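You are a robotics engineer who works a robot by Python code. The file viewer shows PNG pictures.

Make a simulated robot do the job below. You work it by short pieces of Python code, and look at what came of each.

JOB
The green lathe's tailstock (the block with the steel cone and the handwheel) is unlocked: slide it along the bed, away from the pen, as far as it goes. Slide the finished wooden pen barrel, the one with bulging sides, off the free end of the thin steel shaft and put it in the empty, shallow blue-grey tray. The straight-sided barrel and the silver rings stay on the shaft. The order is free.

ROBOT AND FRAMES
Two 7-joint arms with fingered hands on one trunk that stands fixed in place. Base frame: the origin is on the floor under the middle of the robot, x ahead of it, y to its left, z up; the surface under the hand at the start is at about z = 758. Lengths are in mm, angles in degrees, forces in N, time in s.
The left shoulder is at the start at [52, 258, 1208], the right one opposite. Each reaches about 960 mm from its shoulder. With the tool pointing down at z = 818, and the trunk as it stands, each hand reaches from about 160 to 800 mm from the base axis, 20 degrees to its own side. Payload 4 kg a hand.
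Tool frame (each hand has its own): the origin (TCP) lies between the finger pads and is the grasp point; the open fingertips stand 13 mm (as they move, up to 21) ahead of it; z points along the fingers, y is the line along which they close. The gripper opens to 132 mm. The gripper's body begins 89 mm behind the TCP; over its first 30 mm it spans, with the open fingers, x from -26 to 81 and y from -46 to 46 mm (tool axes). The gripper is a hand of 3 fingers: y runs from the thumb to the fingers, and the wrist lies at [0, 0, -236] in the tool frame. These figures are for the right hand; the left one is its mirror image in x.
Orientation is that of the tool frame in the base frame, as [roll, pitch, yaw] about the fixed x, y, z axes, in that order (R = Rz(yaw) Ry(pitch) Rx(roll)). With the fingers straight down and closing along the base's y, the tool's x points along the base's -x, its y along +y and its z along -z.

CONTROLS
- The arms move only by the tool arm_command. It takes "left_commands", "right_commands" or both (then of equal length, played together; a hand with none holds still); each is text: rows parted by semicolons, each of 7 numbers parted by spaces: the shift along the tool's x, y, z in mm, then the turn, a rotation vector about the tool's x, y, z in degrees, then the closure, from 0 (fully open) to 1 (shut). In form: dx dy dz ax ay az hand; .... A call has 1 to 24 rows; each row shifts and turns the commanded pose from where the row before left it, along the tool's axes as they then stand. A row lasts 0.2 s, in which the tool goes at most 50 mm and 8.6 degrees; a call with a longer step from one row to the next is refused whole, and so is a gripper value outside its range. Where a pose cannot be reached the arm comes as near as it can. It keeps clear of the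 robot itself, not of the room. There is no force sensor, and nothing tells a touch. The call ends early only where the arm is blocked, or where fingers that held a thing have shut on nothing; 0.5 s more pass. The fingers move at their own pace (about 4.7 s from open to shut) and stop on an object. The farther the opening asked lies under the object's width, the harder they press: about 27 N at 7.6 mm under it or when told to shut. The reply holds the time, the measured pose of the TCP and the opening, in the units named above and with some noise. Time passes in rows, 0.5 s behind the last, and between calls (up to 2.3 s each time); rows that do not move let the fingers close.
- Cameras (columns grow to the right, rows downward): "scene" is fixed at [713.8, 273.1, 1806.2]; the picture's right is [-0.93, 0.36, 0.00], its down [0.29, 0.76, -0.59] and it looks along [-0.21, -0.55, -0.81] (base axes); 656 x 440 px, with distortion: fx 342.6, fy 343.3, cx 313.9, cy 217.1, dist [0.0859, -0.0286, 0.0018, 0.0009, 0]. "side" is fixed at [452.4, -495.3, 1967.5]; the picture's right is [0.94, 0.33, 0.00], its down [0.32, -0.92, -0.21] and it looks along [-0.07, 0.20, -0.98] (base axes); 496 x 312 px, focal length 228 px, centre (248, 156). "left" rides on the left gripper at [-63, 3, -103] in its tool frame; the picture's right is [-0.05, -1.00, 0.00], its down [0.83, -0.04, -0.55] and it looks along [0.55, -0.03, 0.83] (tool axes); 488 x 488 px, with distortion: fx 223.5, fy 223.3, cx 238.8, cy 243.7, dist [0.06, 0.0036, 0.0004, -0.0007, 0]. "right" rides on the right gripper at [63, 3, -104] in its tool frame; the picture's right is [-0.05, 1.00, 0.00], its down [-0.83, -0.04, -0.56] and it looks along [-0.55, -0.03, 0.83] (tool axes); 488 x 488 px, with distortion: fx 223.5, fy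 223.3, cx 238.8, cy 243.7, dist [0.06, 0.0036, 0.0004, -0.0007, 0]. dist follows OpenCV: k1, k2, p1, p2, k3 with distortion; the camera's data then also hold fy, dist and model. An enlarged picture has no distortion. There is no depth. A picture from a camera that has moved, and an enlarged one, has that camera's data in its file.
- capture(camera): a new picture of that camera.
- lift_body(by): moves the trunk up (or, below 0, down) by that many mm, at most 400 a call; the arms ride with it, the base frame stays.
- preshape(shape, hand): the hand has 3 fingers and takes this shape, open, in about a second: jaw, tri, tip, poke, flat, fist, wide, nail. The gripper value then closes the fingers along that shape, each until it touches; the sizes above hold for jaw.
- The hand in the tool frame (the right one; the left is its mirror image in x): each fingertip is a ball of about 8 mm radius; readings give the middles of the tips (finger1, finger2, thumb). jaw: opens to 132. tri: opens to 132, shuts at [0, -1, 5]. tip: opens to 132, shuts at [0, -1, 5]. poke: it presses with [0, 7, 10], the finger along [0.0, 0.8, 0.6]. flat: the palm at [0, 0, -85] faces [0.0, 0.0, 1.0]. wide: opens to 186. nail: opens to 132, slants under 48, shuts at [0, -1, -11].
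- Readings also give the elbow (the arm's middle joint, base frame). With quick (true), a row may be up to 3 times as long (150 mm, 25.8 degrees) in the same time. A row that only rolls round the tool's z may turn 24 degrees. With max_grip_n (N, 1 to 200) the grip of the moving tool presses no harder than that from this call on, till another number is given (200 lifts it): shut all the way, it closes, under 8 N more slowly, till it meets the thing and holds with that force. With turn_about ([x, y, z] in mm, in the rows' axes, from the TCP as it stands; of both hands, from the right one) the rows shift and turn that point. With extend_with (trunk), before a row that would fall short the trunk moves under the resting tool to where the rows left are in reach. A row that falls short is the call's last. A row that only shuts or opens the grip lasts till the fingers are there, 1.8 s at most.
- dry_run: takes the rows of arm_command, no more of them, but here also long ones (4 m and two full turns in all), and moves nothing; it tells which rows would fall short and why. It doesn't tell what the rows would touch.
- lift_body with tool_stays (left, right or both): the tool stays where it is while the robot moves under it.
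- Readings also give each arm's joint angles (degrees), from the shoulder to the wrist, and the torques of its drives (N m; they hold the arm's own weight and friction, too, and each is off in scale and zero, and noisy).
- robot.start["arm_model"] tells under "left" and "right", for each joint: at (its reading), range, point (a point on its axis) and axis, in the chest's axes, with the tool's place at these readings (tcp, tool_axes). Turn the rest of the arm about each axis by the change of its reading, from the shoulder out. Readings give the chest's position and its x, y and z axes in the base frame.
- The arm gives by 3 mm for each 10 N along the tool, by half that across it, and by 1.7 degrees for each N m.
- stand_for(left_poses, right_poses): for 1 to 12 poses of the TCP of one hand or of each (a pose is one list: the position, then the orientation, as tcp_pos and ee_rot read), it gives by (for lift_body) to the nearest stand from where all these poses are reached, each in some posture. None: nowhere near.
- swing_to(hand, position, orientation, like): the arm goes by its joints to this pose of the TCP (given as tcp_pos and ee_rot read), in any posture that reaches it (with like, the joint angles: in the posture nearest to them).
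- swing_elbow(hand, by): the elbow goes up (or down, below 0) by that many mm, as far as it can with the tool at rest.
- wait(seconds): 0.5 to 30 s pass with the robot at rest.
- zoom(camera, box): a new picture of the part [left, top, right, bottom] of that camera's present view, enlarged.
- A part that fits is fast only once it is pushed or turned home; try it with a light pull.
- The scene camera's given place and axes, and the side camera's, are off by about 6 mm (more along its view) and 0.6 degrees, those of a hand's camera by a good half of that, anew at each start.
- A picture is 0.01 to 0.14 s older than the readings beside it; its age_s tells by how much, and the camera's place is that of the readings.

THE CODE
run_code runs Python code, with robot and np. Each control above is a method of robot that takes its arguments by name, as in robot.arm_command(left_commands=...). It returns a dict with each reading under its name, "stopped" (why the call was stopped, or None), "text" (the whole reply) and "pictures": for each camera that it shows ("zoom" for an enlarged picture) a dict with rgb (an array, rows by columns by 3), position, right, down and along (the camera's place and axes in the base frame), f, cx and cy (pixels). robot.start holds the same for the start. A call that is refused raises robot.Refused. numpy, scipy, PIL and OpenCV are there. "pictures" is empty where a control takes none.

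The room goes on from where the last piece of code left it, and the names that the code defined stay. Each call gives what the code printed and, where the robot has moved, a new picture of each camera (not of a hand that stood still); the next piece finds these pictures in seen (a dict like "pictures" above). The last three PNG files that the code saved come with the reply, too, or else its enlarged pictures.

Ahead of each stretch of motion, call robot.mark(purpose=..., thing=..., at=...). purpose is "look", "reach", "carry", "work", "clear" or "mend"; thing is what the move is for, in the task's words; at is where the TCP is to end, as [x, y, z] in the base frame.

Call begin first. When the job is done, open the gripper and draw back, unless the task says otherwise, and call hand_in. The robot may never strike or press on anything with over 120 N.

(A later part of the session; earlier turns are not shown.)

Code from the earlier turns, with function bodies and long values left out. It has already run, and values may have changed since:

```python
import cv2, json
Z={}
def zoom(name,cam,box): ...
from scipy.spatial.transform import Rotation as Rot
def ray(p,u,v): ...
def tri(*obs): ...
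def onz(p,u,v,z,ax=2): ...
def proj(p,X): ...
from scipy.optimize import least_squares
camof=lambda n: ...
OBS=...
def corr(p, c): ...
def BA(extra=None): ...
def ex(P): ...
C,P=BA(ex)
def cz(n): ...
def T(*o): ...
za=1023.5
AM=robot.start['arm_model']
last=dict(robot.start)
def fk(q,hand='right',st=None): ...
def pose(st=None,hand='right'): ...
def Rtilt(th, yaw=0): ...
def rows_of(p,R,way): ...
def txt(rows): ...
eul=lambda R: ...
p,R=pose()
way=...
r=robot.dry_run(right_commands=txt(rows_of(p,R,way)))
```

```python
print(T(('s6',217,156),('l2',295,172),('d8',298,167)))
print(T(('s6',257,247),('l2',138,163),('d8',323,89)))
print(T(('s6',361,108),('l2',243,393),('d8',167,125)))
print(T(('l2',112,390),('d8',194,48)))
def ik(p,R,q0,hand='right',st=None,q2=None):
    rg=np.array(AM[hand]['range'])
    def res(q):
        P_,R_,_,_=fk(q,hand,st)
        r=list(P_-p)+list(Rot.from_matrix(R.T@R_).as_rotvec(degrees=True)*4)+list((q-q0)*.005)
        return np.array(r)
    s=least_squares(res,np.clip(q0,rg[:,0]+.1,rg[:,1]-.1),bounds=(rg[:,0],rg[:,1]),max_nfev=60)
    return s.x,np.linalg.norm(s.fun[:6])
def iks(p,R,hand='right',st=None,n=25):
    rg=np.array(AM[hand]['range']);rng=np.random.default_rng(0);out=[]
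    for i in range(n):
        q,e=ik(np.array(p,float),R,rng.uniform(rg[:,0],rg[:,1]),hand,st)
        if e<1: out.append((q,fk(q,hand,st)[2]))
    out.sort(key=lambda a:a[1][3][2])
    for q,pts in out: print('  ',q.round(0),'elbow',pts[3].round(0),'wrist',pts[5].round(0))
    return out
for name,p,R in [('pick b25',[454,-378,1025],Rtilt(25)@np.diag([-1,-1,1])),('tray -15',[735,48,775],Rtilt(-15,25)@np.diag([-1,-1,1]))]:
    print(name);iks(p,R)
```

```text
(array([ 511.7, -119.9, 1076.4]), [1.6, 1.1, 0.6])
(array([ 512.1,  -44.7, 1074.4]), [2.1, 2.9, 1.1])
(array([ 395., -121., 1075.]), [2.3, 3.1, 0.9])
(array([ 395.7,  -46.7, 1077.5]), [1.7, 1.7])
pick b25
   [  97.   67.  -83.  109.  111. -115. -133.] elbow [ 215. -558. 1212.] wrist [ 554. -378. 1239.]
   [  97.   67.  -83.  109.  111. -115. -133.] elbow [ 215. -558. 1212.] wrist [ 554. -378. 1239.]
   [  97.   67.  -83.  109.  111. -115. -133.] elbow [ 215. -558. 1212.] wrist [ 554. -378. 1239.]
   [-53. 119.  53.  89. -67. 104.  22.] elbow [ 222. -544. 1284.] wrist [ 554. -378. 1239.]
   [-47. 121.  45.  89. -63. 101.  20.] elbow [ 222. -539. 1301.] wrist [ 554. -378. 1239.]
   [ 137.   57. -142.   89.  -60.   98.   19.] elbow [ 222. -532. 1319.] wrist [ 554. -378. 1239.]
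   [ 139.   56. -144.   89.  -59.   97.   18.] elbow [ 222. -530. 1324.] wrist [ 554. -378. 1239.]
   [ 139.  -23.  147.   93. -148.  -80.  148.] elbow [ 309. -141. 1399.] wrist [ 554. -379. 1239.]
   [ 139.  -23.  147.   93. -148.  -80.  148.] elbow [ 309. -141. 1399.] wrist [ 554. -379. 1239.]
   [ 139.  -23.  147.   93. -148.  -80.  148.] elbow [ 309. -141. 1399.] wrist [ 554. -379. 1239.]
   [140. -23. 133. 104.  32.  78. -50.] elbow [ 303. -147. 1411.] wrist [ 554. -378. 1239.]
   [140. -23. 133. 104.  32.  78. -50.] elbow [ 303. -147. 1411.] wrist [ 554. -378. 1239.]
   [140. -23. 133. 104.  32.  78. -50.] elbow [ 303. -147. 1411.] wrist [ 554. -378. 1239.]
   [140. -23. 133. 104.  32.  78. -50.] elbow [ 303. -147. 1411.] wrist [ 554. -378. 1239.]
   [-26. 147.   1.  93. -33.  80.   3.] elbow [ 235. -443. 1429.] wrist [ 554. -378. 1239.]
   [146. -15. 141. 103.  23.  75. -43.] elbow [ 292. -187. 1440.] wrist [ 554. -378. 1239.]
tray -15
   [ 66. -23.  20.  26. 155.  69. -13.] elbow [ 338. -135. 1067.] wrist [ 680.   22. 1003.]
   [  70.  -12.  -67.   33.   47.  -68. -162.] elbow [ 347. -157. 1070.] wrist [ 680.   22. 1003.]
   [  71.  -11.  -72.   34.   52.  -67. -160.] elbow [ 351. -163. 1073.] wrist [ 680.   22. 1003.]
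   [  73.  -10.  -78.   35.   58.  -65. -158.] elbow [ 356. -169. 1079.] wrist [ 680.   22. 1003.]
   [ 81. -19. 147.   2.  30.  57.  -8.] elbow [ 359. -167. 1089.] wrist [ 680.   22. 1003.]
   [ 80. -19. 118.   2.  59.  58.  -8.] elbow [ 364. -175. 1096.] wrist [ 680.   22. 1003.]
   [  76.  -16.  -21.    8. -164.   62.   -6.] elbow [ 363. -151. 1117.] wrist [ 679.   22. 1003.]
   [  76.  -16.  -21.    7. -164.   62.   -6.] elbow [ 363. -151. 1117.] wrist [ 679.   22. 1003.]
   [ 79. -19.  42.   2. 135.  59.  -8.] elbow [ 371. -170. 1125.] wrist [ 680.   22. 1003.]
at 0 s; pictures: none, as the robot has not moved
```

```python
def RL(th,ph,yaw=0):
    # thumb on the robot's side; ph leans the wrist toward +y, th rolls it about the shaft, away from the robot
    return Rot.from_euler('z',yaw,degrees=True).as_matrix()@Rot.from_euler('y',th,degrees=True).as_matrix()@Rot.from_euler('x',-ph,degrees=True).as_matrix()@Rtilt(0)
print(RL(20,48).round(2))
pl,Rl=pose(hand='left')
for th,ph in [(20,38),(20,42),(20,45),(20,48),(20,52),(25,48),(25,52)]:
    R=RL(th,ph);g=np.array([454,-376,1023.5])-7*R[:,2]
    way=[(g-60*R[:,2],R,.7),(g,R,.7),(g+[0,-70,0],R,.7),(g+[0,-85,0],R,.7),(g+[0,-95,0],R,.7)]
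    r=robot.dry_run(left_commands=txt(rows_of(pl,Rl,way)));print(th,ph,r['text'].split('\n')[0])
    print('   ',robot.stand_for(left_poses=[list(g+[0,-90,0])+eul(R)])['text'])
    q=np.array(last['left_joint angles'])
    for w in way[1::2]:
        q,e=ik(w[0],w[1],q,'left');print('   ',q.round(),round(e,1),fk(q,'left')[2][[3,5]].round().tolist())
Rb=Rtilt(0)@np.diag([-1,-1,1])
p,R=pose()
way=[([454,-577,1130],Rb,.3),([454,-577,1033],Rb,.3),([454,-790,1033],Rb,.3),([454,-790,1130],Rb,.3)]
print(robot.dry_run(right_commands=txt(rows_of(p,R,way)))['text'])
q=np.array(last['right_joint angles'])
for w in way:
    q,e=ik(np.array(w[0]),w[1],q);print('   ',q.round(),round(e,1),fk(q)[2][[3,5]].round().tolist())
```

```text
[[-0.25  0.94 -0.23]
 [ 0.67  0.   -0.74]
 [-0.7  -0.34 -0.63]]
20 38 left hand would fall short: row 3, 4, 5 (row 3: joint 2 at its end (1 is at the shoulder); short by 55.0 mm and 0.0 degrees; no clear posture reaches the last pose from here; it does with the tool turned by [-15.0, -17.0, 20.0] degrees about the base axes; with extend_with the robot looks for a place from which the rows are in reach)
    by: None
    [  90.  -21.  -85.   41.  -65.   66. -120.] 0.0 [[357.0, 110.0, 1172.0], [520.0, -226.0, 1204.0]]
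    [  97.  -23. -102.   43.  -44.   49. -122.] 49.4 [[353.0, 97.0, 1198.0], [488.0, -253.0, 1190.0]]
20 42 left hand would fall short: row 3, 4, 5 (row 3: joint 2 at its end (1 is at the shoulder); short by 39.0 mm and 0.0 degrees; no clear posture reaches the last pose from here; it does with the tool turned by [-15.0, -16.0, 21.0] degrees about the base axes; with extend_with the robot looks for a place from which the rows are in reach)
    by: None
    [  86.  -18.  -80.   46.  -70.   63. -119.] 0.0 [[361.0, 125.0, 1152.0], [516.0, -213.0, 1193.0]]
    [  96.  -23. -102.   43.  -41.   46. -124.] 39.8 [[353.0, 97.0, 1193.0], [490.0, -253.0, 1182.0]]
20 45 left hand would fall short: row 3, 4, 5 (row 3: joint 2 at its end (1 is at the shoulder); short by 30.0 mm and 0.0 degrees; no clear posture reaches the last pose from here; it does with the tool turned by [-7.0, -8.0, 11.0] degrees about the base axes; with extend_with the robot looks for a place from which the rows are in reach)
    by: None
    [  83.  -16.  -78.   49.  -72.   61. -118.] 0.0 [[363.0, 135.0, 1138.0], [513.0, -204.0, 1185.0]]
    [  95.  -23. -103.   43.  -39.   45. -126.] 32.8 [[352.0, 97.0, 1189.0], [491.0, -252.0, 1176.0]]
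20 48 left hand would fall short: row 3, 4, 5 (row 3: joint 2 at its end (1 is at the shoulder); short by 19.0 mm and 0.0 degrees; no clear posture reaches the last pose from here; it does with the tool turned by [-7.0, -7.0, 11.0] degrees about the base axes; with extend_with the robot looks for a place from which the rows are in reach)
    by: None
    [  81.  -14.  -76.   52.  -75.   59. -118.] 0.0 [[363.0, 145.0, 1123.0], [510.0, -195.0, 1177.0]]
    [  94.  -23. -103.   43.  -37.   43. -128.] 26.0 [[352.0, 97.0, 1185.0], [492.0, -252.0, 1169.0]]
20 52 left hand would fall short: row 3, 4, 5 (row 3: joint 2 at its end (1 is at the shoulder); short by 7.0 mm and 0.0 degrees; no clear posture reaches the last pose from here; it does with the tool turned by [-7.0, -7.0, 11.0] degrees about the base axes; with extend_with the robot looks for a place from which the rows are in reach)
    by: None
    [  77.  -13.  -73.   55.  -78.   56. -118.] 0.0 [[360.0, 155.0, 1104.0], [505.0, -184.0, 1164.0]]
    [  93.  -23. -104.   43.  -34.   40. -131.] 17.2 [[352.0, 97.0, 1179.0], [493.0, -251.0, 1160.0]]
25 48 left hand would fall short: row 3, 4, 5 (row 3: joint 2 at its end (1 is at the shoulder); short by 23.0 mm and 0.0 degrees; no clear posture reaches the last pose from here; it does with the tool turned by [-6.0, -7.0, 12.0] degrees about the base axes; with extend_with the robot looks for a place from which the rows are in reach)
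    by: None
    [  80.  -16.  -75.   48.  -71.   61. -119.] 0.0 [[360.0, 138.0, 1122.0], [523.0, -195.0, 1171.0]]
    [  94.  -23. -105.   43.  -32.   44. -128.] 29.6 [[352.0, 97.0, 1182.0], [501.0, -248.0, 1164.0]]
25 52 left hand would fall short: row 3, 4, 5 (row 3: joint 2 at its end (1 is at the shoulder); short by 11.0 mm and 0.0 degrees; no clear posture reaches the last pose from here; it does with the tool turned by [-6.0, -7.0, 12.0] degrees about the base axes; with extend_with the robot looks for a place from which the rows are in reach)
    by: None
    [  77.  -13.  -73.   52.  -73.   58. -118.] 0.0 [[359.0, 150.0, 1104.0], [517.0, -184.0, 1159.0]]
    [  93.  -23. -105.   43.  -28.   42. -131.] 20.7 [[352.0, 97.0, 1177.0], [502.0, -247.0, 1154.0]]
every row is in reach
right fingertips at the last pose, as now bent (base frame): [[378.0, -801.0, 1127.0], [378.0, -777.0, 1127.0], [527.0, -789.0, 1128.0]]
    [  9. 113.  -2.  84. -67.  92.  -7.] 0.0 [[81.0, -571.0, 1342.0], [454.0, -577.0, 1366.0]]
    [  8. 107.  -9.  88. -72.  83.  -4.] 0.0 [[82.0, -584.0, 1305.0], [454.0, -577.0, 1269.0]]
    [-28. 110.   9.  43. -58.  84. -41.] 0.0 [[148.0, -575.0, 1290.0], [454.0, -790.0, 1269.0]]
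    [-25. 116.  10.  35. -57.  94. -44.] 0.0 [[161.0, -561.0, 1322.0], [454.0, -790.0, 1366.0]]
at 0 s; pictures: scene, side
```

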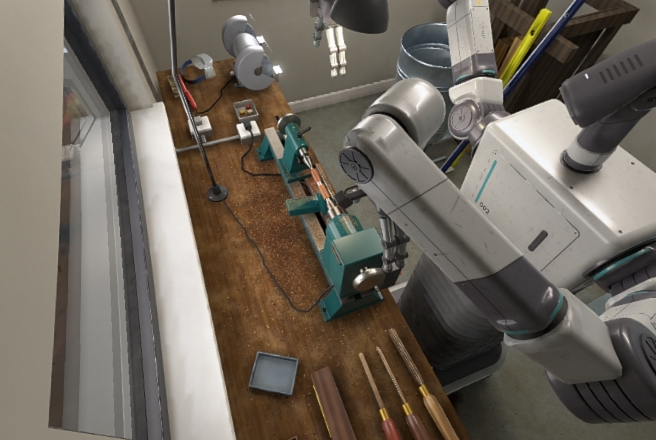

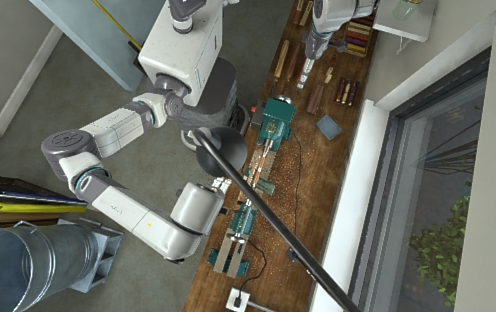

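```python
from scipy.interpolate import PchipInterpolator, CubicSpline
from scipy.spatial.transform import Slerp
CMD={h:list(pose(hand=h))+[0.] for h in('left','right')}
def plan(hand,way,vmax=40,wmax=8,ease=True,n=None):
    p0,R0,g0=CMD[hand]
    ps=np.array([p0]+[np.array(w[0],float) for w in way]);Rs=Rot.from_matrix([R0]+[w[1] for w in way]);gs=[g0]+[w[2] for w in way]
    seg=[max(np.linalg.norm(ps[i+1]-ps[i])/vmax,np.degrees((Rs[i].inv()*Rs[i+1]).magnitude())/wmax,1e-3) for i in range(len(way))]
    s=np.r_[0,np.cumsum(seg)];sp=PchipInterpolator(s,ps);sl=Slerp(s,Rs)
    N=n or max(1,int(np.ceil(s[-1]))+(2 if ease else 0))
    while True:
        w=np.ones(N)
        if ease and N>=4: w[[0,-1]]=.35;w[[1,-2]]=.75
        elif ease and N==3: w[[0,-1]]=.6
        t=np.clip(np.cumsum(w)/w.sum()*s[-1],0,s[-1])
        pts=[(sp(a),sl(a).as_matrix(),float(np.interp(a,s,gs))) for a in t]
        rows=np.array(rows_of(p0,R0,pts))
        if np.linalg.norm(rows[:,:3],axis=1).max()<49 and np.linalg.norm(rows[:,3:6],axis=1).max()<8.5: return rows,pts
        N+=1
def show(r,hand):
    print('t',r['time'],'stopped',r['stopped'])
    for k in('tcp_pos','ee_rot','finger_gap','fingertips','joint angles','joint torques','elbow'): print(' ',k,r.get(hand+'_'+k))
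    print('  cmd',CMD[hand][0].round(1),eul(CMD[hand][1]),'chest',r.get('chest position'))
def go(hand,way,kw={},**k):
    rows,pts=plan(hand,way,**k)
    r=robot.arm_command(**{hand+'_commands':txt(rows)},**kw)
    CMD[hand]=[np.array(pts[-1][0]),pts[-1][1],pts[-1][2]]
    last.update(r);show(r,hand);return r
robot.mark(purpose='reach',thing='tailstock',at=[454,-577,1035])
r=go('right',[([400,-562,1235],Rot.from_euler('z',-52,degrees=True).as_matrix()@Rb,.15),([454,-577,1115],Rb,.33)])
print(r['text'])
```

```text
t 4.1 stopped None
  tcp_pos [452.7, -575.2, 1116.0]
  ee_rot [179.9, 0.0, -90.2]
  finger_gap 86.8
  fingertips [[11.5, 52.2, 5.7], [-11.4, 51.7, 6.4], [0.6, -53.2, 4.7]]
  joint angles [11.6, 109.4, -2.1, 85.9, -70.9, 93.6, -4.3]
  joint torques [9.68, 15.21, 9.35, -2.42, 0.82, -0.29, 0.08]
  elbow [77.2, -579.1, 1320.5]
  cmd [ 454. -577. 1115.] [180.0, 0.0, -90.0] chest [16.8, -2.4, 1212.0]
time: 4.1
left_tcp_pos: [490.7, -4.8, 1289.1]
left_ee_rot: [179.9, 0.0, 180.0]
left_finger_gap: 131.8
left_shape: jaw
left_fingertips: [[-12.3, 74.3, 5.0], [11.8, 73.7, 4.8], [-0.6, -74.6, 4.7]]
left_joint angles: [122.7, 13.1, -77.7, 67.3, -72.3, 115.2, -29.1]
left_joint torques: [19.87, 0.1, 8.15, -2.72, 0.83, -0.04, -0.06]
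left_elbow: [353.3, 306.2, 1360.7]
right_tcp_pos: [452.7, -575.2, 1116.0]
right_ee_rot: [179.9, 0.0, -90.2]
right_finger_gap: 86.8
right_shape: jaw
right_fingertips: [[11.5, 52.2, 5.7], [-11.4, 51.7, 6.4], [0.6, -53.2, 4.7]]
right_joint angles: [11.6, 109.4, -2.1, 85.9, -70.9, 93.6, -4.3]
right_joint torques: [9.68, 15.21, 9.35, -2.42, 0.82, -0.29, 0.08]
right_elbow: [77.2, -579.1, 1320.5]
right joints allow a turn about the tool's z of: [200.0, -170.0]
trunk travel left (down, up): [-240.0, 221.0]
chest position: [16.8, -2.4, 1212.0]
chest axes: [[0.9916, 0.0003, -0.1297], [0.0, 1.0, 0.0021], [0.1297, -0.0021, 0.9916]]
at 4 s; pictures: scene, right, side
```

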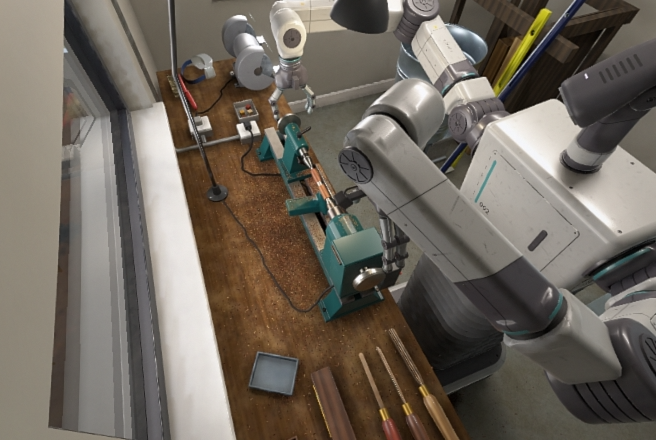

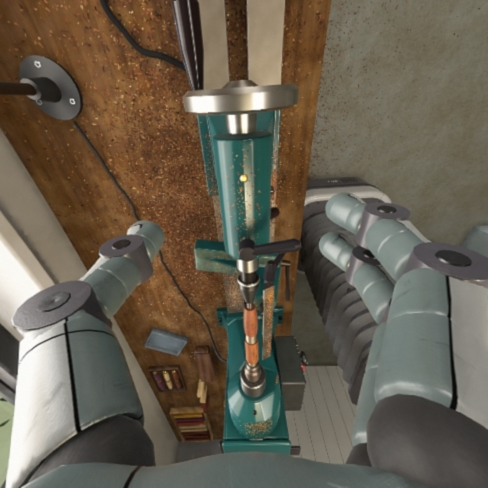

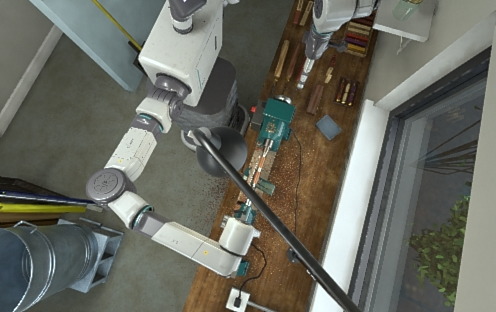

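```python
zoom('r6','right',[165,130,325,290])
zoom('r7','right',[205,280,305,380])
zoom('s7','scene',[250,50,340,140])
for n in('oil','hub','levtip'):print(n,proj(cz('r6'),P[n]))
for n in('ring','strend','bulend','rest1'):print(n,proj(cz('r7'),P[n]))
```

```text
r6 (488, 488, 3) {'position': array([ 448. , -641.1, 1220.2]), 'right': array([-0.9984,  0.0573,  0.0012]), 'down': array([0.0483, 0.8296, 0.5561]), 'along': array([ 0.0309,  0.5553, -0.831 ]), 'f': 687.7, 'cx': 225.0, 'cy': 345.4, 'age_s': 0.123}
r7 (488, 488, 3) {'position': array([ 448. , -641.1, 1220.2]), 'right': array([-0.9984,  0.0573,  0.0012]), 'down': array([0.0483, 0.8296, 0.5561]), 'along': array([ 0.0309,  0.5553, -0.831 ]), 'f': 1096.2, 'cx': 165.1, 'cy': -171.7, 'age_s': 0.123}
s7 (444, 656, 3) {'position': array([ 713.8,  273.1, 1806.2]), 'right': array([-0.9323,  0.3616,  0.    ]), 'down': array([ 0.2931,  0.7558, -0.5855]), 'along': array([-0.2117, -0.5459, -0.8106]), 'f': 1733.9, 'cx': 422.9, 'cy': 830.9, 'age_s': 0.099}
oil [[216.16013335 152.73453648]]
hub [[229.22096642 380.8815839 ]]
levtip [[377.08886321 350.5555472 ]]
ring [[203.96045024 281.85192037]]
strend [[211.54506319 391.03202893]]
bulend [[194.36452784 141.1356733 ]]
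rest1 [[259.30918595 380.47436827]]
at 4 s; pictures: r6.png, r7.png, s7.png
```

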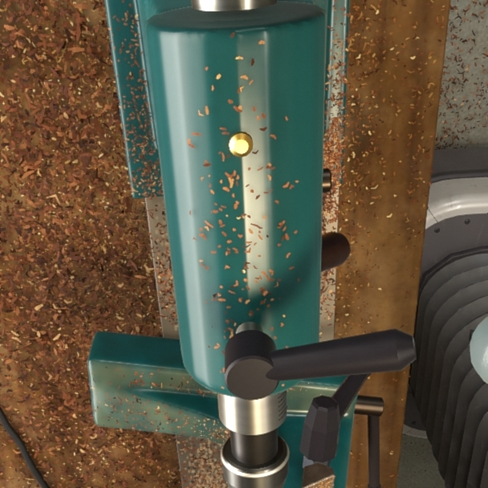

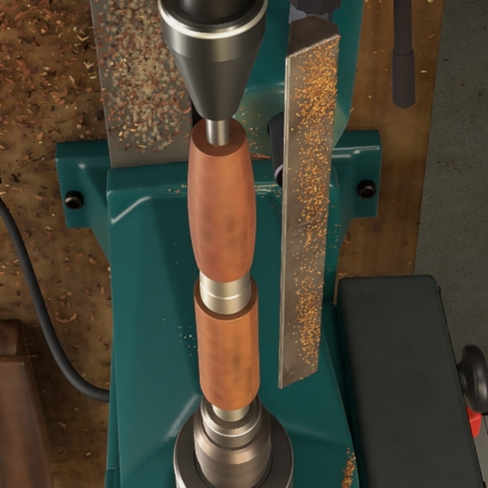

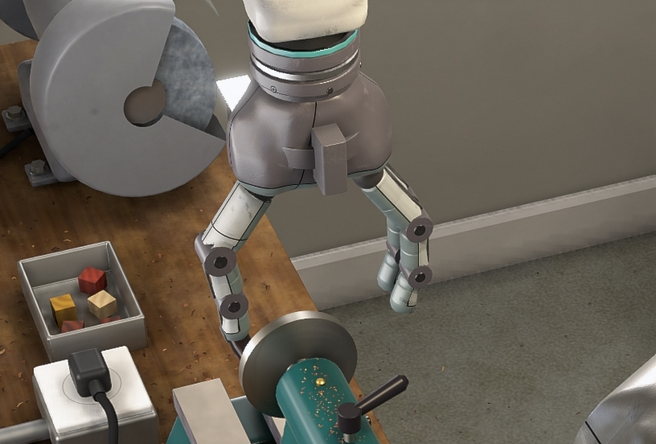

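```python
OBS['oil'].append(('r6',240,144));OBS['hub'].append(('r6',251,376));OBS['levtip'].append(('r6',404,348))
OBS['bulend'].append(('r7',218,138));OBS['rest1'].append(('r7',279,388));OBS['hbolt'].append(('r7',0,0));OBS['hbolt'].pop()
OBS['rest2']=[('r3',245,180),('s4',471,324),('r7',287,57)]
OBS['rest3']=[('r3',240,124),('s4',492,323),('r7',339,35)]
OBS['rest4']=[('r2',392,185),('d5',237,110),('r7',317,371)]
def ex(P):
    return [(P[a][2]-P['A'][2])/.5 for a in 'BCD']+[(P[a][2]-P['t1'][2])/1 for a in('t2','t3','t4')]+[(P[a][2]-P['ring'][2])/.5 for a in('strend','bulend')]+[(P['bolt1'][2]-P['bolt2'][2])/.5,(P['rest1'][2]-P['rest2'][2])/.5,(P['rest3'][2]-P['rest4'][2])/.5]
C,P=BA(ex)
def intool(n,st,hand='right'):
    p,R=pose(st,hand);q=cz(n);q['position']=R.T@(q['position']-p)
    for k in('right','down','along'):q[k]=R.T@q[k]
    return q
a=intool('s7',last);b=intool('s3',robot.start);c=intool('d4',robot.start)
print('box top outer (finger side)',tri((a,345,146),(b,131,14),(c,171,84)),tri((a,345,146),(b,131,14)))
print('box bottom outer',tri((a,347,190),(b,137,83)))
print('knuckles',onz(a,420,230,-24,0),onz(a,422,274,-24,0),onz(a,220,262,-12,0),onz(a,234,306,-12,0),onz(a,403,302,-12,0))
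print('flange',onz(a,248,40,0,0),onz(a,358,35,0,0),onz(a,230,160,0,0),onz(a,393,140,0,0))
```

```text
right [-3.3  -0.03  0.01  0.25 -0.07  0.02]
left [ 5.23  4.16  0.06 -0.22  0.16  0.23]
scene [-2.23  0.9  -1.64 -0.65  0.33 -0.5 ]
side [-1.78  1.51 -6.22 -0.13  0.06 -0.07]
A [ 399.8 -821.4  865.8] [1.2 1.8 3.8] [[-0.4, -0.1], [0.6, -0.4]]
B [ 439.1 -820.7  865.8] [1.1 1.8 3.8] [[0.2, -0.1], [-0.1, 0.3]]
C [ 463.6 -820.9  865.7] [1.1 1.8 3.8] [[-0.7, 0.8], [0.5, -0.7], [1.0, -0.0]]
D [ 502.9 -821.1  865.8] [1.1 1.8 3.8] [[0.3, -0.7], [-0.2, 0.3], [-0.8, 0.2]]
bolt1 [ 359.5 -791.4  775.6] [1.3 1.8 4.6] [[0.0, 0.0], [-0.0, 0.0]]
bolt2 [ 542.3 -790.9  775.6] [1.2 1.8 4.6] [[-0.2, 0.4], [0.2, 0.3], [0.9, 0.4]]
oil [ 450.6 -586.7 1044.8] [0.5 0.5 2.1] [[-1.5, -0.5], [-0.3, 0.5], [0.3, 0.1], [0.0, 0.6]]
hub [ 450.5 -529.2 1066.7] [0.5 0.6 1.8] [[0.0, 0.4], [0.3, 0.4], [-0.1, 0.7], [0.2, 0.1]]
levtip [ 410.7 -539.1 1071. ] [0.6 0.5 1.8] [[-0.2, 0.1], [0.9, -0.7], [-1.7, -1.0], [-1.1, -0.1]]
ring [ 450.1 -347.2 1022.2] [0.8 1.3 1.9] [[-2.8, 1.3], [1.2, 1.0], [-2.2, 0.2], [0.0, 0.6]]
hbolt [ 407.5 -199.1  889.9] [1.4 2.9 5. ] [[0.2, -0.2], [0.3, 0.4]]
strend [ 449.9 -286.8 1022.2] [0.9 1.4 2. ] [[-1.7, 0.2], [0.8, 1.2], [0.4, 1.2], [1.7, -1.8]]
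bulend [ 450.4 -409.4 1021.6] [0.6 0.9 1.9] [[-0.1, 1.2], [1.1, -0.0], [-1.0, 2.6], [0.4, 1.2]]
f1 [ 355.2 -451.8 1294.2] [1.  1.3 1.2] [[-0.2, -0.5]]
f2 [ 378.5 -452.4 1294.4] [1.  1.3 1.2] [[-0.5, -0.3]]
th [ 367.9 -602.1 1295.8] [1.  1.4 1.2] [[-0.1, 0.2]]
t1 [764.3 -24.1 767.4] [2.3 3.2 6.4] [[0.0, 0.1], [-0.3, 0.6]]
t2 [661.3  37.3 767.3] [2.1 3.3 6.5] [[-0.3, -0.2], [-0.5, -1.5]]
t3 [707.5 117.  767.4] [2.4 3.7 6.5] [[-0.2, -0.1], [-0.3, -0.8]]
t4 [811.7  54.7 767.5] [2.7 3.5 6.5] [[0.2, 0.1], [0.4, 1.0]]
rest1 [ 433.7 -278.7 1016.7] [0.8 1.5 2. ] [[1.5, -0.3], [3.3, -0.6], [0.4, -1.7], [0.6, -0.2]]
rest2 [ 431.9 -434.8 1017.1] [0.6 0.8 1.9] [[1.2, -1.6], [-2.4, -0.1], [-0.6, -1.1]]
rest3 [ 417.7 -436.5 1011.9] [0.6 0.8 2. ] [[1.0, -0.0], [-1.2, -1.0], [0.2, -0.5]]
rest4 [ 420.8 -280.3 1012. ] [0.9 1.6 2. ] [[1.3, 0.1], [-0.7, 0.9], [-0.3, -0.5]]
box top outer (finger side) (array([ -46.6,    4.8, -137. ]), [0.6, 0.6, 0.6]) (array([ -47.1,    4.7, -137.1]), [0.5, 0.5])
box bottom outer (array([ -44.5,    6. , -107.7]), [0.2, 0.2])
knuckles [-24.   57.6 -54.9] [-24.   59.2 -23.3] [-12.  -62.5 -54.8] [-12.  -56.8 -22.1] [-12.   51.2   4. ]
flange [   0.   -32.1 -178.6] [   0.    29.8 -169.1] [   0.   -47.9 -110.6] [   0.    49.7 -101.3]
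at 4 s; pictures: none, as the robot has not moved
```

```python
robot.mark(purpose='reach',thing='tailstock',at=[450.3,-580,1026])
r=go('right',[([450.3,-580,1080],Rb,.42),([450.3,-580,1026],Rb,.52)],vmax=28)
r=robot.arm_command(right_commands='0 0 0 0 0 0 0.75');CMD['right'][2]=.75;last.update(r);show(r,'right')
G0=dict(last)
zoom('s8','scene',[250,85,340,175])
```

```text
t 5.8 stopped None
  tcp_pos [449.8, -578.8, 1027.6]
  ee_rot [179.9, 0.1, -90.2]
  finger_gap 56.8
  fingertips [[12.2, 35.9, 5.2], [-11.7, 35.9, 5.3], [-0.4, -37.1, 4.2]]
  joint angles [16.1, 103.6, -13.2, 89.8, -76.6, 85.9, -3.0]
  joint torques [10.6, 15.27, 9.27, -0.9, 0.71, -0.22, 0.18]
  elbow [73.3, -590.1, 1284.4]
  cmd [ 450.3 -580.  1026. ] [-180.0, 0.0, -90.0] chest [17.2, -3.0, 1212.3]
t 7.3 stopped None
  tcp_pos [450.1, -578.8, 1027.5]
  ee_rot [179.9, 0.0, -90.2]
  finger_gap 43.6
  fingertips [[11.3, 27.9, 5.1], [-12.1, 29.3, 5.1], [0.2, -30.0, 4.0]]
  joint angles [16.1, 103.6, -13.2, 89.8, -76.6, 86.0, -3.0]
  joint torques [10.25, 15.97, 9.63, -0.94, 0.76, 0.01, 0.15]
  elbow [73.3, -590.1, 1284.4]
  cmd [ 450.3 -580.  1026. ] [-180.0, 0.0, -90.0] chest [17.4, -3.1, 1212.3]
s8 (444, 656, 3) {'position': array([ 713.8,  273.1, 1806.2]), 'right': array([-0.9323,  0.3616,  0.    ]), 'down': array([ 0.2931,  0.7558, -0.5855]), 'along': array([-0.2117, -0.5459, -0.8106]), 'f': 1715.2, 'cx': 422.1, 'cy': 653.6, 'age_s': 0.114}
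at 7 s; pictures: scene, right, side, s8.png
```

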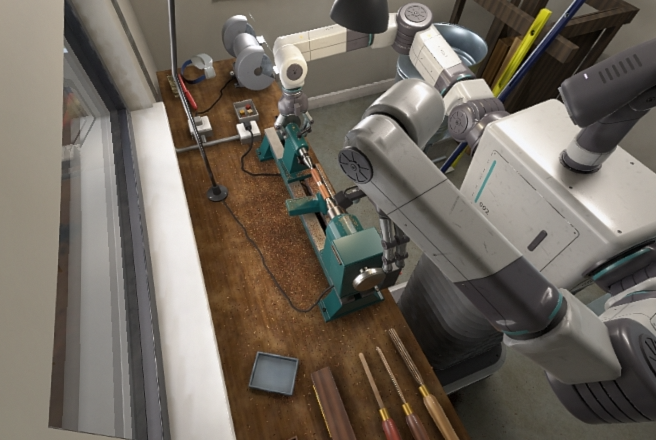

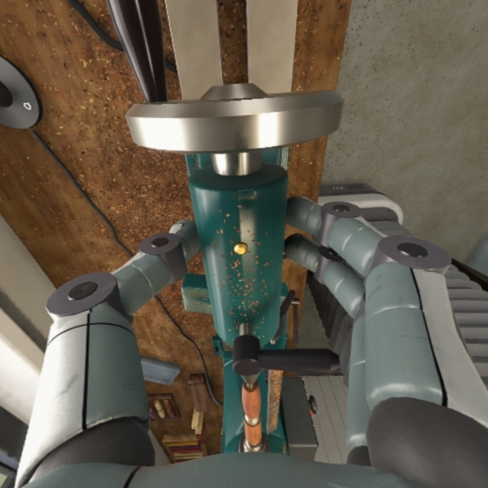

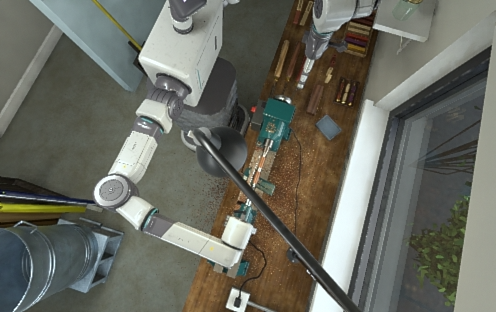

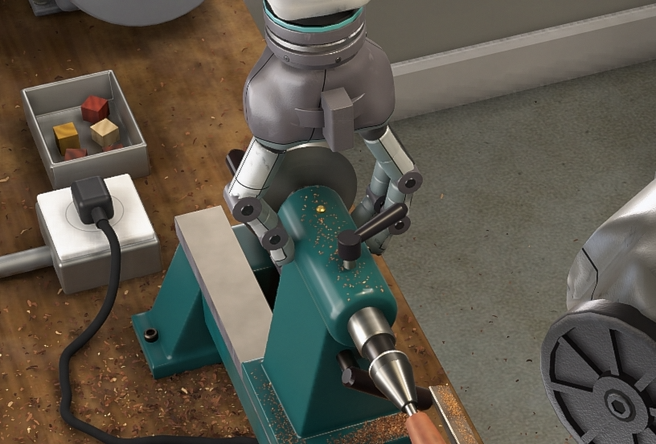

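```python
def oil():
    p=robot.zoom(camera='right',box=[190,170,300,350])['pictures']['zoom'];Z['rx']=p
    hsv=cv2.cvtColor(p['rgb'],cv2.COLOR_RGB2HSV)
    m=((hsv[...,0]>17)&(hsv[...,0]<35)&(hsv[...,1]>70)&(hsv[...,2]>60)).astype(np.uint8)
    m=cv2.morphologyEx(cv2.morphologyEx(m,cv2.MORPH_CLOSE,np.ones((5,5))),cv2.MORPH_OPEN,np.ones((11,11)))
    n,l,s,c=cv2.connectedComponentsWithStats(m);i=1+np.argmax(s[1:,4])
    print('oil px',c[i].round(1),s[i],'->',onz(cz('rx'),*c[i],1044.8))
oil()
robot.mark(purpose='work',thing='tailstock',at=[450.6,-770,1026])
r=go('right',[([450.4,-660,1026],Rb,.75)],vmax=11)
oil()
```

```text
oil px [232.7 214.4] [215 200  37  30 983] -> [ 451.6 -585.6 1044.8]
t 9.6 stopped None
  tcp_pos [448.7, -656.5, 1026.2]
  ee_rot [179.9, 0.0, -90.0]
  finger_gap 42.9
  fingertips [[11.3, 27.9, 5.1], [-12.1, 29.3, 5.1], [0.2, -30.0, 4.0]]
  joint angles [13.8, 101.4, -11.4, 77.0, -77.9, 87.9, -15.1]
  joint torques [9.51, 17.88, 9.49, -3.52, -0.88, -0.34, 0.15]
  elbow [72.3, -590.8, 1272.5]
  cmd [ 450.4 -660.  1026. ] [-180.0, 0.0, -90.0] chest [17.0, -1.8, 1213.4]
oil px [232.4 216.1] [215 201  36  31 977] -> [ 452.3 -662.9 1044.8]
at 10 s; pictures: scene, right, side, 055_zoom.png, 057_zoom.png
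```

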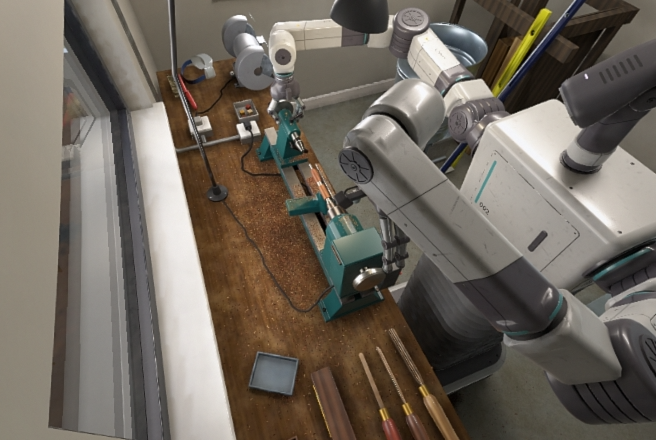

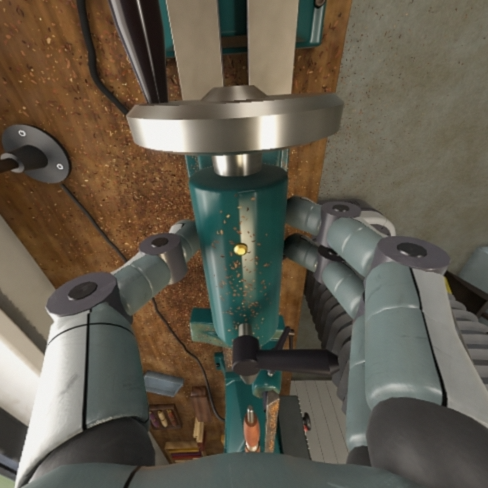

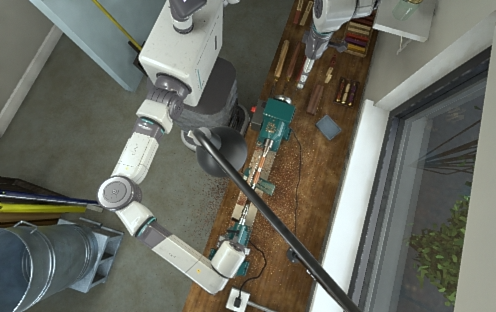

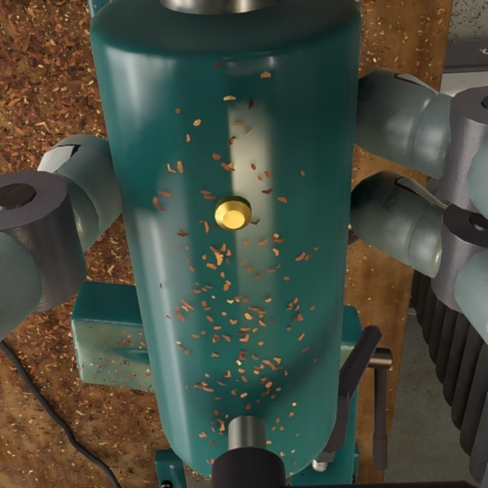

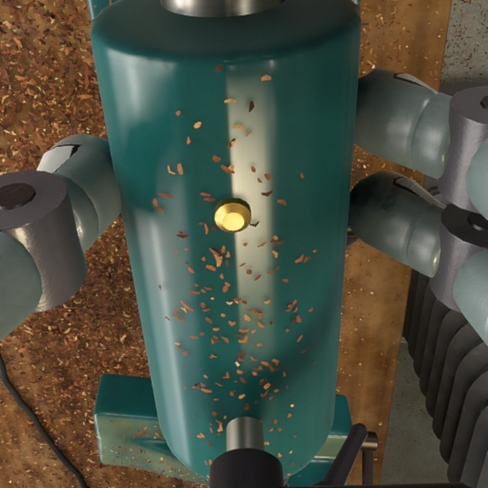

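```python
for i in range(9):
    y=CMD['right'][0][1]-14
    rows,pts=plan('right',[([450.7,y,1026.3],Rb,.75)],ease=False,n=2)
    r=robot.arm_command(right_commands=txt(rows));last.update(r);CMD['right']=[np.array(pts[-1][0]),Rb,.75]
    lag=r['right_tcp_pos'][1]-y;tq=r['right_joint torques']
    print(y,r['right_tcp_pos'],r['right_ee_rot'],round(lag,1),tq,r['right_finger_gap'],r['stopped'])
    if lag>6 or tq[4]<-2.6 or r['stopped']: break
oil()
zoom('d9','side',[190,222,283,292])
```

```text
-674.0 [449.0, -672.0, 1026.9] [179.9, 0.0, -90.0] 2.0 [10.8, 19.05, 9.27, -3.2, -0.71, -0.34, 0.22] 42.9 None
-688.0 [449.0, -686.5, 1027.3] [179.8, 0.0, -90.0] 1.5 [10.87, 19.66, 9.01, -2.72, -0.64, -0.29, 0.22] 42.9 None
-702.0 [448.8, -700.2, 1027.1] [179.8, 0.0, -90.0] 1.8 [11.43, 19.68, 9.16, -3.2, -0.72, -0.45, 0.23] 42.9 None
-716.0 [448.1, -715.1, 1026.0] [179.8, 0.0, -90.0] 0.9 [10.22, 19.85, 8.78, -4.03, -0.72, -0.64, 0.12] 42.9 None
-730.0 [448.0, -728.4, 1026.6] [179.8, 0.0, -90.0] 1.6 [11.17, 19.64, 8.09, -3.97, -0.85, -0.55, 0.22] 42.9 None
-744.0 [449.4, -742.6, 1027.8] [179.8, 0.0, -90.0] 1.4 [11.17, 18.99, 7.93, -4.21, -0.8, -0.57, 0.14] 42.9 None
-758.0 [449.2, -753.6, 1028.7] [179.8, 0.0, -89.7] 4.4 [10.97, 18.33, 6.74, -5.61, -1.07, -0.82, 0.41] 42.9 None
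-772.0 [450.6, -761.8, 1030.9] [179.8, 0.3, -89.8] 10.2 [10.53, 16.65, 3.68, -9.82, -3.56, -2.43, 0.04] 41.8 None
oil px [239.7 259.4] [224 248  33  25 737] -> [ 450.8 -755.5 1044.8]
d9 (312, 496, 3) {'position': array([ 452.4, -495.3, 1967.5]), 'right': array([0.945 , 0.3269, 0.    ]), 'down': array([ 0.3196, -0.9238, -0.2108]), 'along': array([-0.0689,  0.1992, -0.9775]), 'f': 1016.7, 'cx': 299.3, 'cy': -294.2, 'age_s': 0.098}
at 16 s; pictures: scene, right, side, d9.png
```

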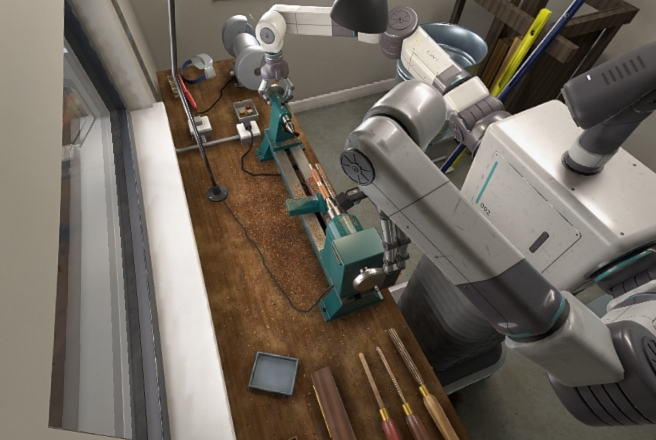

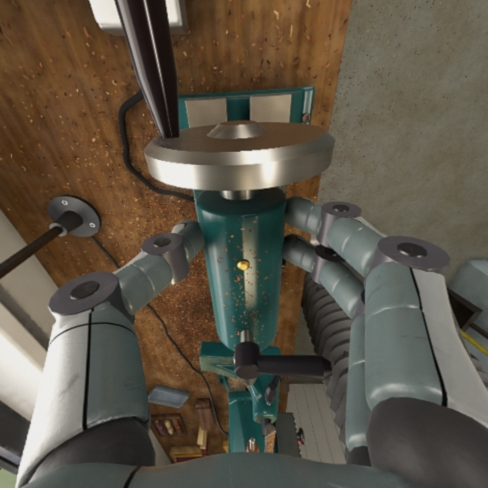

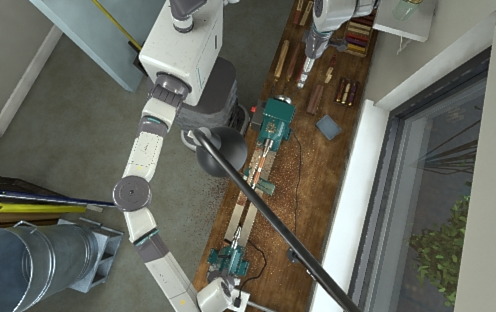

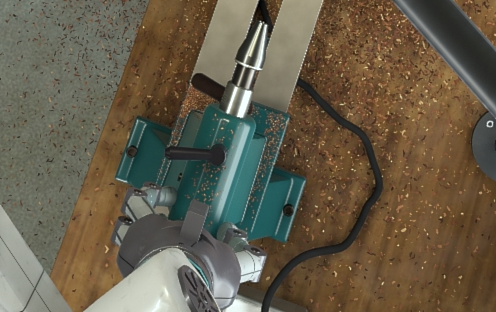

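```python
print('hub now',onz(cz('d9'),218,154,1066.7),'was',P['hub'].round(1))
robot.mark(purpose='clear',thing='tailstock',at=[450,-755,1150])
r=go('right',[([450.5,-763,1027],Rb,.47)],ease=False,n=6)
r=go('right',[([450.3,-757,1070],Rb,.35),([450,-755,1150],Rb,.25)],vmax=30)
zoom('r8','right',[205,305,305,405])
zoom('d10','side',[213,150,296,202])
zoom('s9','scene',[270,140,350,220])
```

```text
hub now [ 450.5 -698.5 1066.7] was [ 450.5 -529.2 1066.7]
t 17.6 stopped None
  tcp_pos [448.3, -763.3, 1028.3]
  ee_rot [-180.0, -0.1, -90.1]
  finger_gap 68.1
  fingertips [[11.8, 41.2, 4.7], [-11.7, 41.9, 5.0], [-0.7, -43.9, 3.9]]
  joint angles [-12.7, 105.5, 4.4, 54.2, -68.9, 85.4, -33.2]
  joint torques [10.94, 17.44, 7.4, -1.69, 0.65, -0.13, 0.15]
  elbow [113.5, -588.8, 1285.0]
  cmd [ 450.5 -763.  1027. ] [-180.0, 0.0, -90.0] chest [17.2, -3.4, 1212.2]
t 19.5 stopped None
  tcp_pos [447.6, -756.2, 1151.9]
  ee_rot [-180.0, -0.1, -90.1]
  finger_gap 96.7
  fingertips [[12.3, 56.6, 4.8], [-11.1, 57.3, 5.6], [0.1, -58.0, 4.1]]
  joint angles [-8.8, 113.9, 5.7, 48.4, -65.4, 96.4, -35.4]
  joint torques [10.22, 17.66, 6.95, -2.76, 0.74, -0.22, 0.13]
  elbow [122.4, -566.2, 1337.6]
  cmd [ 450. -755. 1150.] [-180.0, 0.0, -90.0] chest [17.3, -3.2, 1212.2]
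r8 (488, 488, 3) {'position': array([ 444.9, -820.3, 1253.8]), 'right': array([-9.986e-01,  5.270e-02,  1.000e-04]), 'down': array([0.0439, 0.8317, 0.5534]), 'along': array([ 0.029 ,  0.5526, -0.8329]), 'f': 1099.5, 'cx': 165.2, 'cy': -290.7, 'age_s': 0.099}
d10 (312, 496, 3) {'position': array([ 452.4, -495.3, 1967.5]), 'right': array([0.945 , 0.3269, 0.    ]), 'down': array([ 0.3196, -0.9238, -0.2108]), 'along': array([-0.0689,  0.1992, -0.9775]), 'f': 1363.1, 'cx': 209.2, 'cy': 36.5, 'age_s': 0.097}
s9 (444, 656, 3) {'position': array([ 713.8,  273.1, 1806.2]), 'right': array([-0.9323,  0.3616,  0.    ]), 'down': array([ 0.2931,  0.7558, -0.5855]), 'along': array([-0.2117, -0.5459, -0.8106]), 'f': 1911.1, 'cx': 349.7, 'cy': 427.7, 'age_s': 0.108}
at 19 s; pictures: scene, right, side, r8.png, d10.png, s9.png
```

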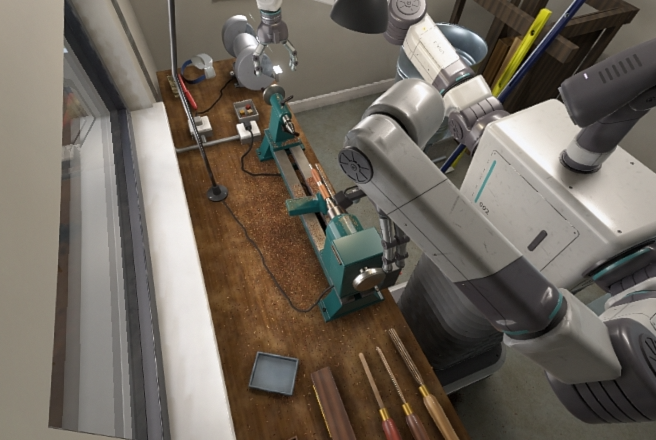

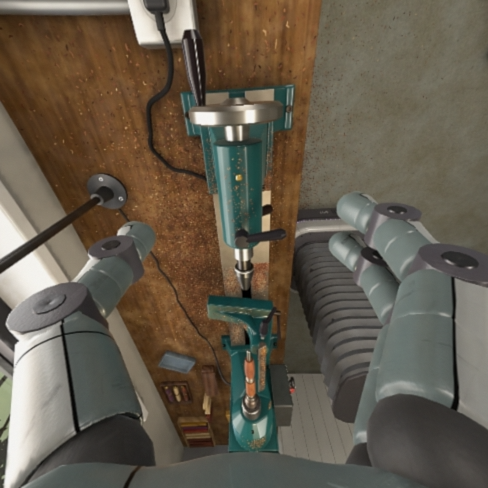

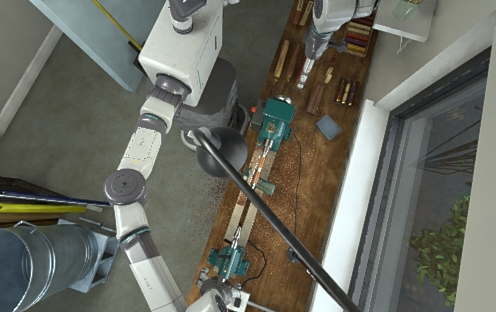

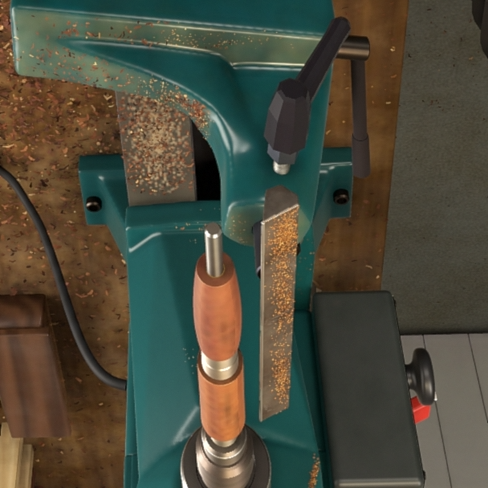

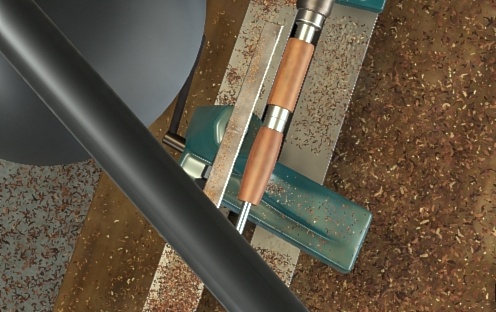

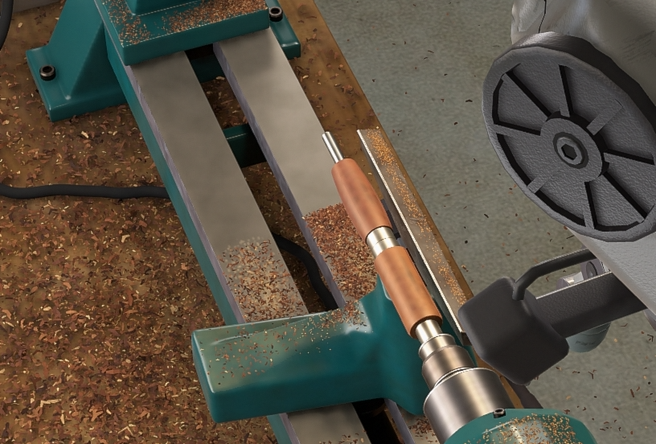

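```python
print('shaft end',T(('r8',213,229),('s9',326,135)),onz(cz('s9'),326,135,1022),onz(cz('r8'),213,229,1022))
print('bul end',T(('r8',215,268),('s9',342,166),('d10',249,200)))
print('bul other end',T(('s9',376,232),('d10',271,130)),onz(cz('r2'),246,253,1022))
print('rest',T(('r8',261,224),('s9',358,131)),T(('r8',260,421),('d10',284,26)))
for u,v in [(282,24),(333,40),(267,65),(320,83),(272,73),(305,85),(266,97),(298,106),(265,110),(292,117)]: print((u,v),onz(cz('d5'),u,v,1022))
pl,Rl=pose(hand='left')
for th,ph in [(20,55),(20,60),(20,65),(20,70),(20,75),(15,60),(15,65)]:
    R=RL(th,ph);g=np.array([450.3,-372,1022])-5*R[:,2]
    way=[(g-60*R[:,2],R,.7),(g,R,.7)]+[(g+[0,-d,0],R,.7) for d in (60,70,80,90,100)]
    r=robot.dry_run(left_commands=txt(rows_of(pl,Rl,way)));print(th,ph,r['text'].split('\n')[0][:170])
```

```text
shaft end (array([ 450.9, -435.5, 1019.6]), [0.4, 0.4]) [ 451.3 -433.3 1022. ] [ 451.2 -439.7 1022. ]
bul end (array([ 450.9, -408.4, 1019.9]), [1.1, 1.1, 1.3])
bul other end (array([ 450.3, -356. , 1022. ]), [1.0, 1.0]) [ 449.7 -353.6 1022. ]
rest (array([ 432.5, -433.9, 1017.4]), [0.9, 0.9]) (array([ 434.4, -280.5, 1017. ]), [0.3, 0.3])
(282, 24) [ 431.8 -210.5 1022. ]
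(333, 40) [ 470.4 -209.8 1022. ]
(267, 65) [ 431.2 -243.2 1022. ]
(320, 83) [ 471.3 -243.4 1022. ]
(272, 73) [ 436.4 -247.6 1022. ]
(305, 85) [ 461.6 -248.3 1022. ]
(266, 97) [ 437.9 -265.9 1022. ]
(298, 106) [ 461.7 -264.7 1022. ]
(265, 110) [ 440.3 -275.2 1022. ]
(292, 117) [ 460.1 -273.7 1022. ]
20 55 left hand would fall short: row 5, 6, 7 (row 5: joint 2 at its end (1 is at the shoulder); short by 5.0 mm and 0.0 degrees; the last pose is in reach with the trunk moved
20 60 left hand would fall short: row 7 (row 7: joint 2 at its end (1 is at the shoulder); short by 9.0 mm and 0.0 degrees; another posture of the arm reaches the last pose; wi
20 65 every row is in reach
20 70 every row is in reach
20 75 every row is in reach
15 60 left hand would fall short: row 7 (row 7: joint 2 at its end (1 is at the shoulder); short by 7.0 mm and 0.0 degrees; another posture of the arm reaches the last pose; wi
15 65 every row is in reach
at 19 s; pictures: scene, side
```

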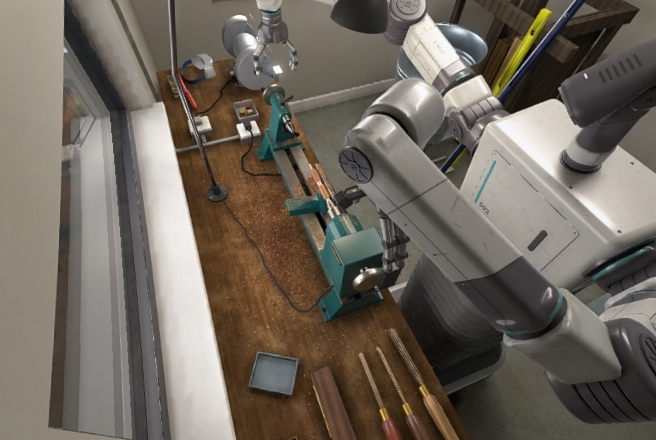

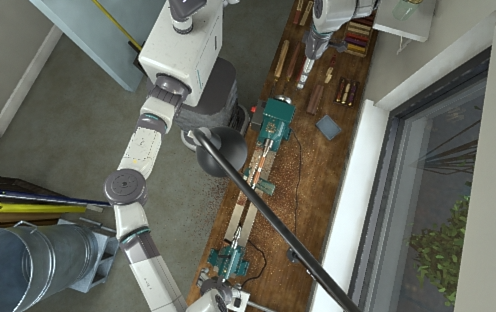

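```python
for th,ph in [(20,44),(20,47),(20,50),(20,52),(20,54),(15,47),(15,50),(25,52)]:
    R=RL(th,ph);g=np.array([450.3,-372,1022])-5*R[:,2]
    for d in (86,92):
        way=[(g-60*R[:,2],R,.7),(g,R,.7),(g+[0,-d,0],R,.7)]
        r=robot.dry_run(left_commands=txt(rows_of(pl,Rl,way)));print(th,ph,d,r['text'].split('\n')[0][70:230])
        print('    ',robot.stand_for(left_poses=[list(w[0])+eul(R) for w in way[1:]])['text'])
```

```text
20 44 86 the shoulder); short by 42.0 mm and 0.0 degrees; no clear posture reaches the last pose from here; it does with the tool turned by [-7.0, -8.0, 11.0] degrees ab
     by: None
20 44 92 the shoulder); short by 48.0 mm and 0.0 degrees; no clear posture reaches the last pose from here; it does with the tool turned by [-7.0, -8.0, 11.0] degrees ab
     by: None
20 47 86 the shoulder); short by 32.0 mm and 0.0 degrees; no clear posture reaches the last pose from here; it does with the tool turned by [-7.0, -7.0, 11.0] degrees ab
     by: None
20 47 92 the shoulder); short by 41.0 mm and 0.0 degrees; no clear posture reaches the last pose from here; it does with the tool turned by [-7.0, -7.0, 11.0] degrees ab
     by: None
20 50 86 the shoulder); short by 26.0 mm and 0.0 degrees; no clear posture reaches the last pose from here; it does with the tool turned by [4.0, -10.0, 11.0] degrees ab
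     by: None
20 50 92 the shoulder); short by 31.0 mm and 0.0 degrees; no clear posture reaches the last pose from here; it does with the tool turned by [-7.0, -7.0, 11.0] degrees ab
     by: None
20 52 86 the shoulder); short by 18.0 mm and 0.0 degrees; the last pose is in reach with the trunk moved by -100.0 mm; with extend_with the robot looks for a place from 
     by: -100.0
20 52 92 the shoulder); short by 22.0 mm and 0.0 degrees; no clear posture reaches the last pose from here; it does with the tool turned by [4.0, -9.0, 11.0] degrees abo
     by: None
20 54 86 the shoulder); short by 10.0 mm and 0.0 degrees; another posture of the arm reaches the last pose; with extend_with the robot looks for a place from which the r
     by: -100.0
20 54 92 the shoulder); short by 19.0 mm and 0.0 degrees; the last pose is in reach with the trunk moved by -100.0 mm; with extend_with the robot looks for a place from 
     by: -100.0
15 47 86 the shoulder); short by 29.0 mm and 0.0 degrees; no clear posture reaches the last pose from here; it does with the tool turned by [-8.0, -7.0, 10.0] degrees ab
     by: None
15 47 92 the shoulder); short by 34.0 mm and 0.0 degrees; no clear posture reaches the last pose from here; it does with the tool turned by [-8.0, -7.0, 10.0] degrees ab
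     by: None
15 50 86 the shoulder); short by 19.0 mm and 0.0 degrees; the last pose is in reach with the trunk moved by -50.0 mm; with extend_with the robot looks for a place from w
     by: None
15 50 92 the shoulder); short by 23.0 mm and 0.0 degrees; no clear posture reaches the last pose from here; it does with the tool turned by [-8.0, -7.0, 11.0] degrees ab
     by: None
25 52 86 the shoulder); short by 26.0 mm and 0.0 degrees; the last pose is in reach with the trunk moved by -100.0 mm; with extend_with the robot looks for a place from 
     by: None
25 52 92 the shoulder); short by 31.0 mm and 0.0 degrees; no clear posture reaches the last pose from here; it does with the tool turned by [-6.0, -7.0, 12.0] degrees ab
     by: None
at 19 s; pictures: scene, side
```

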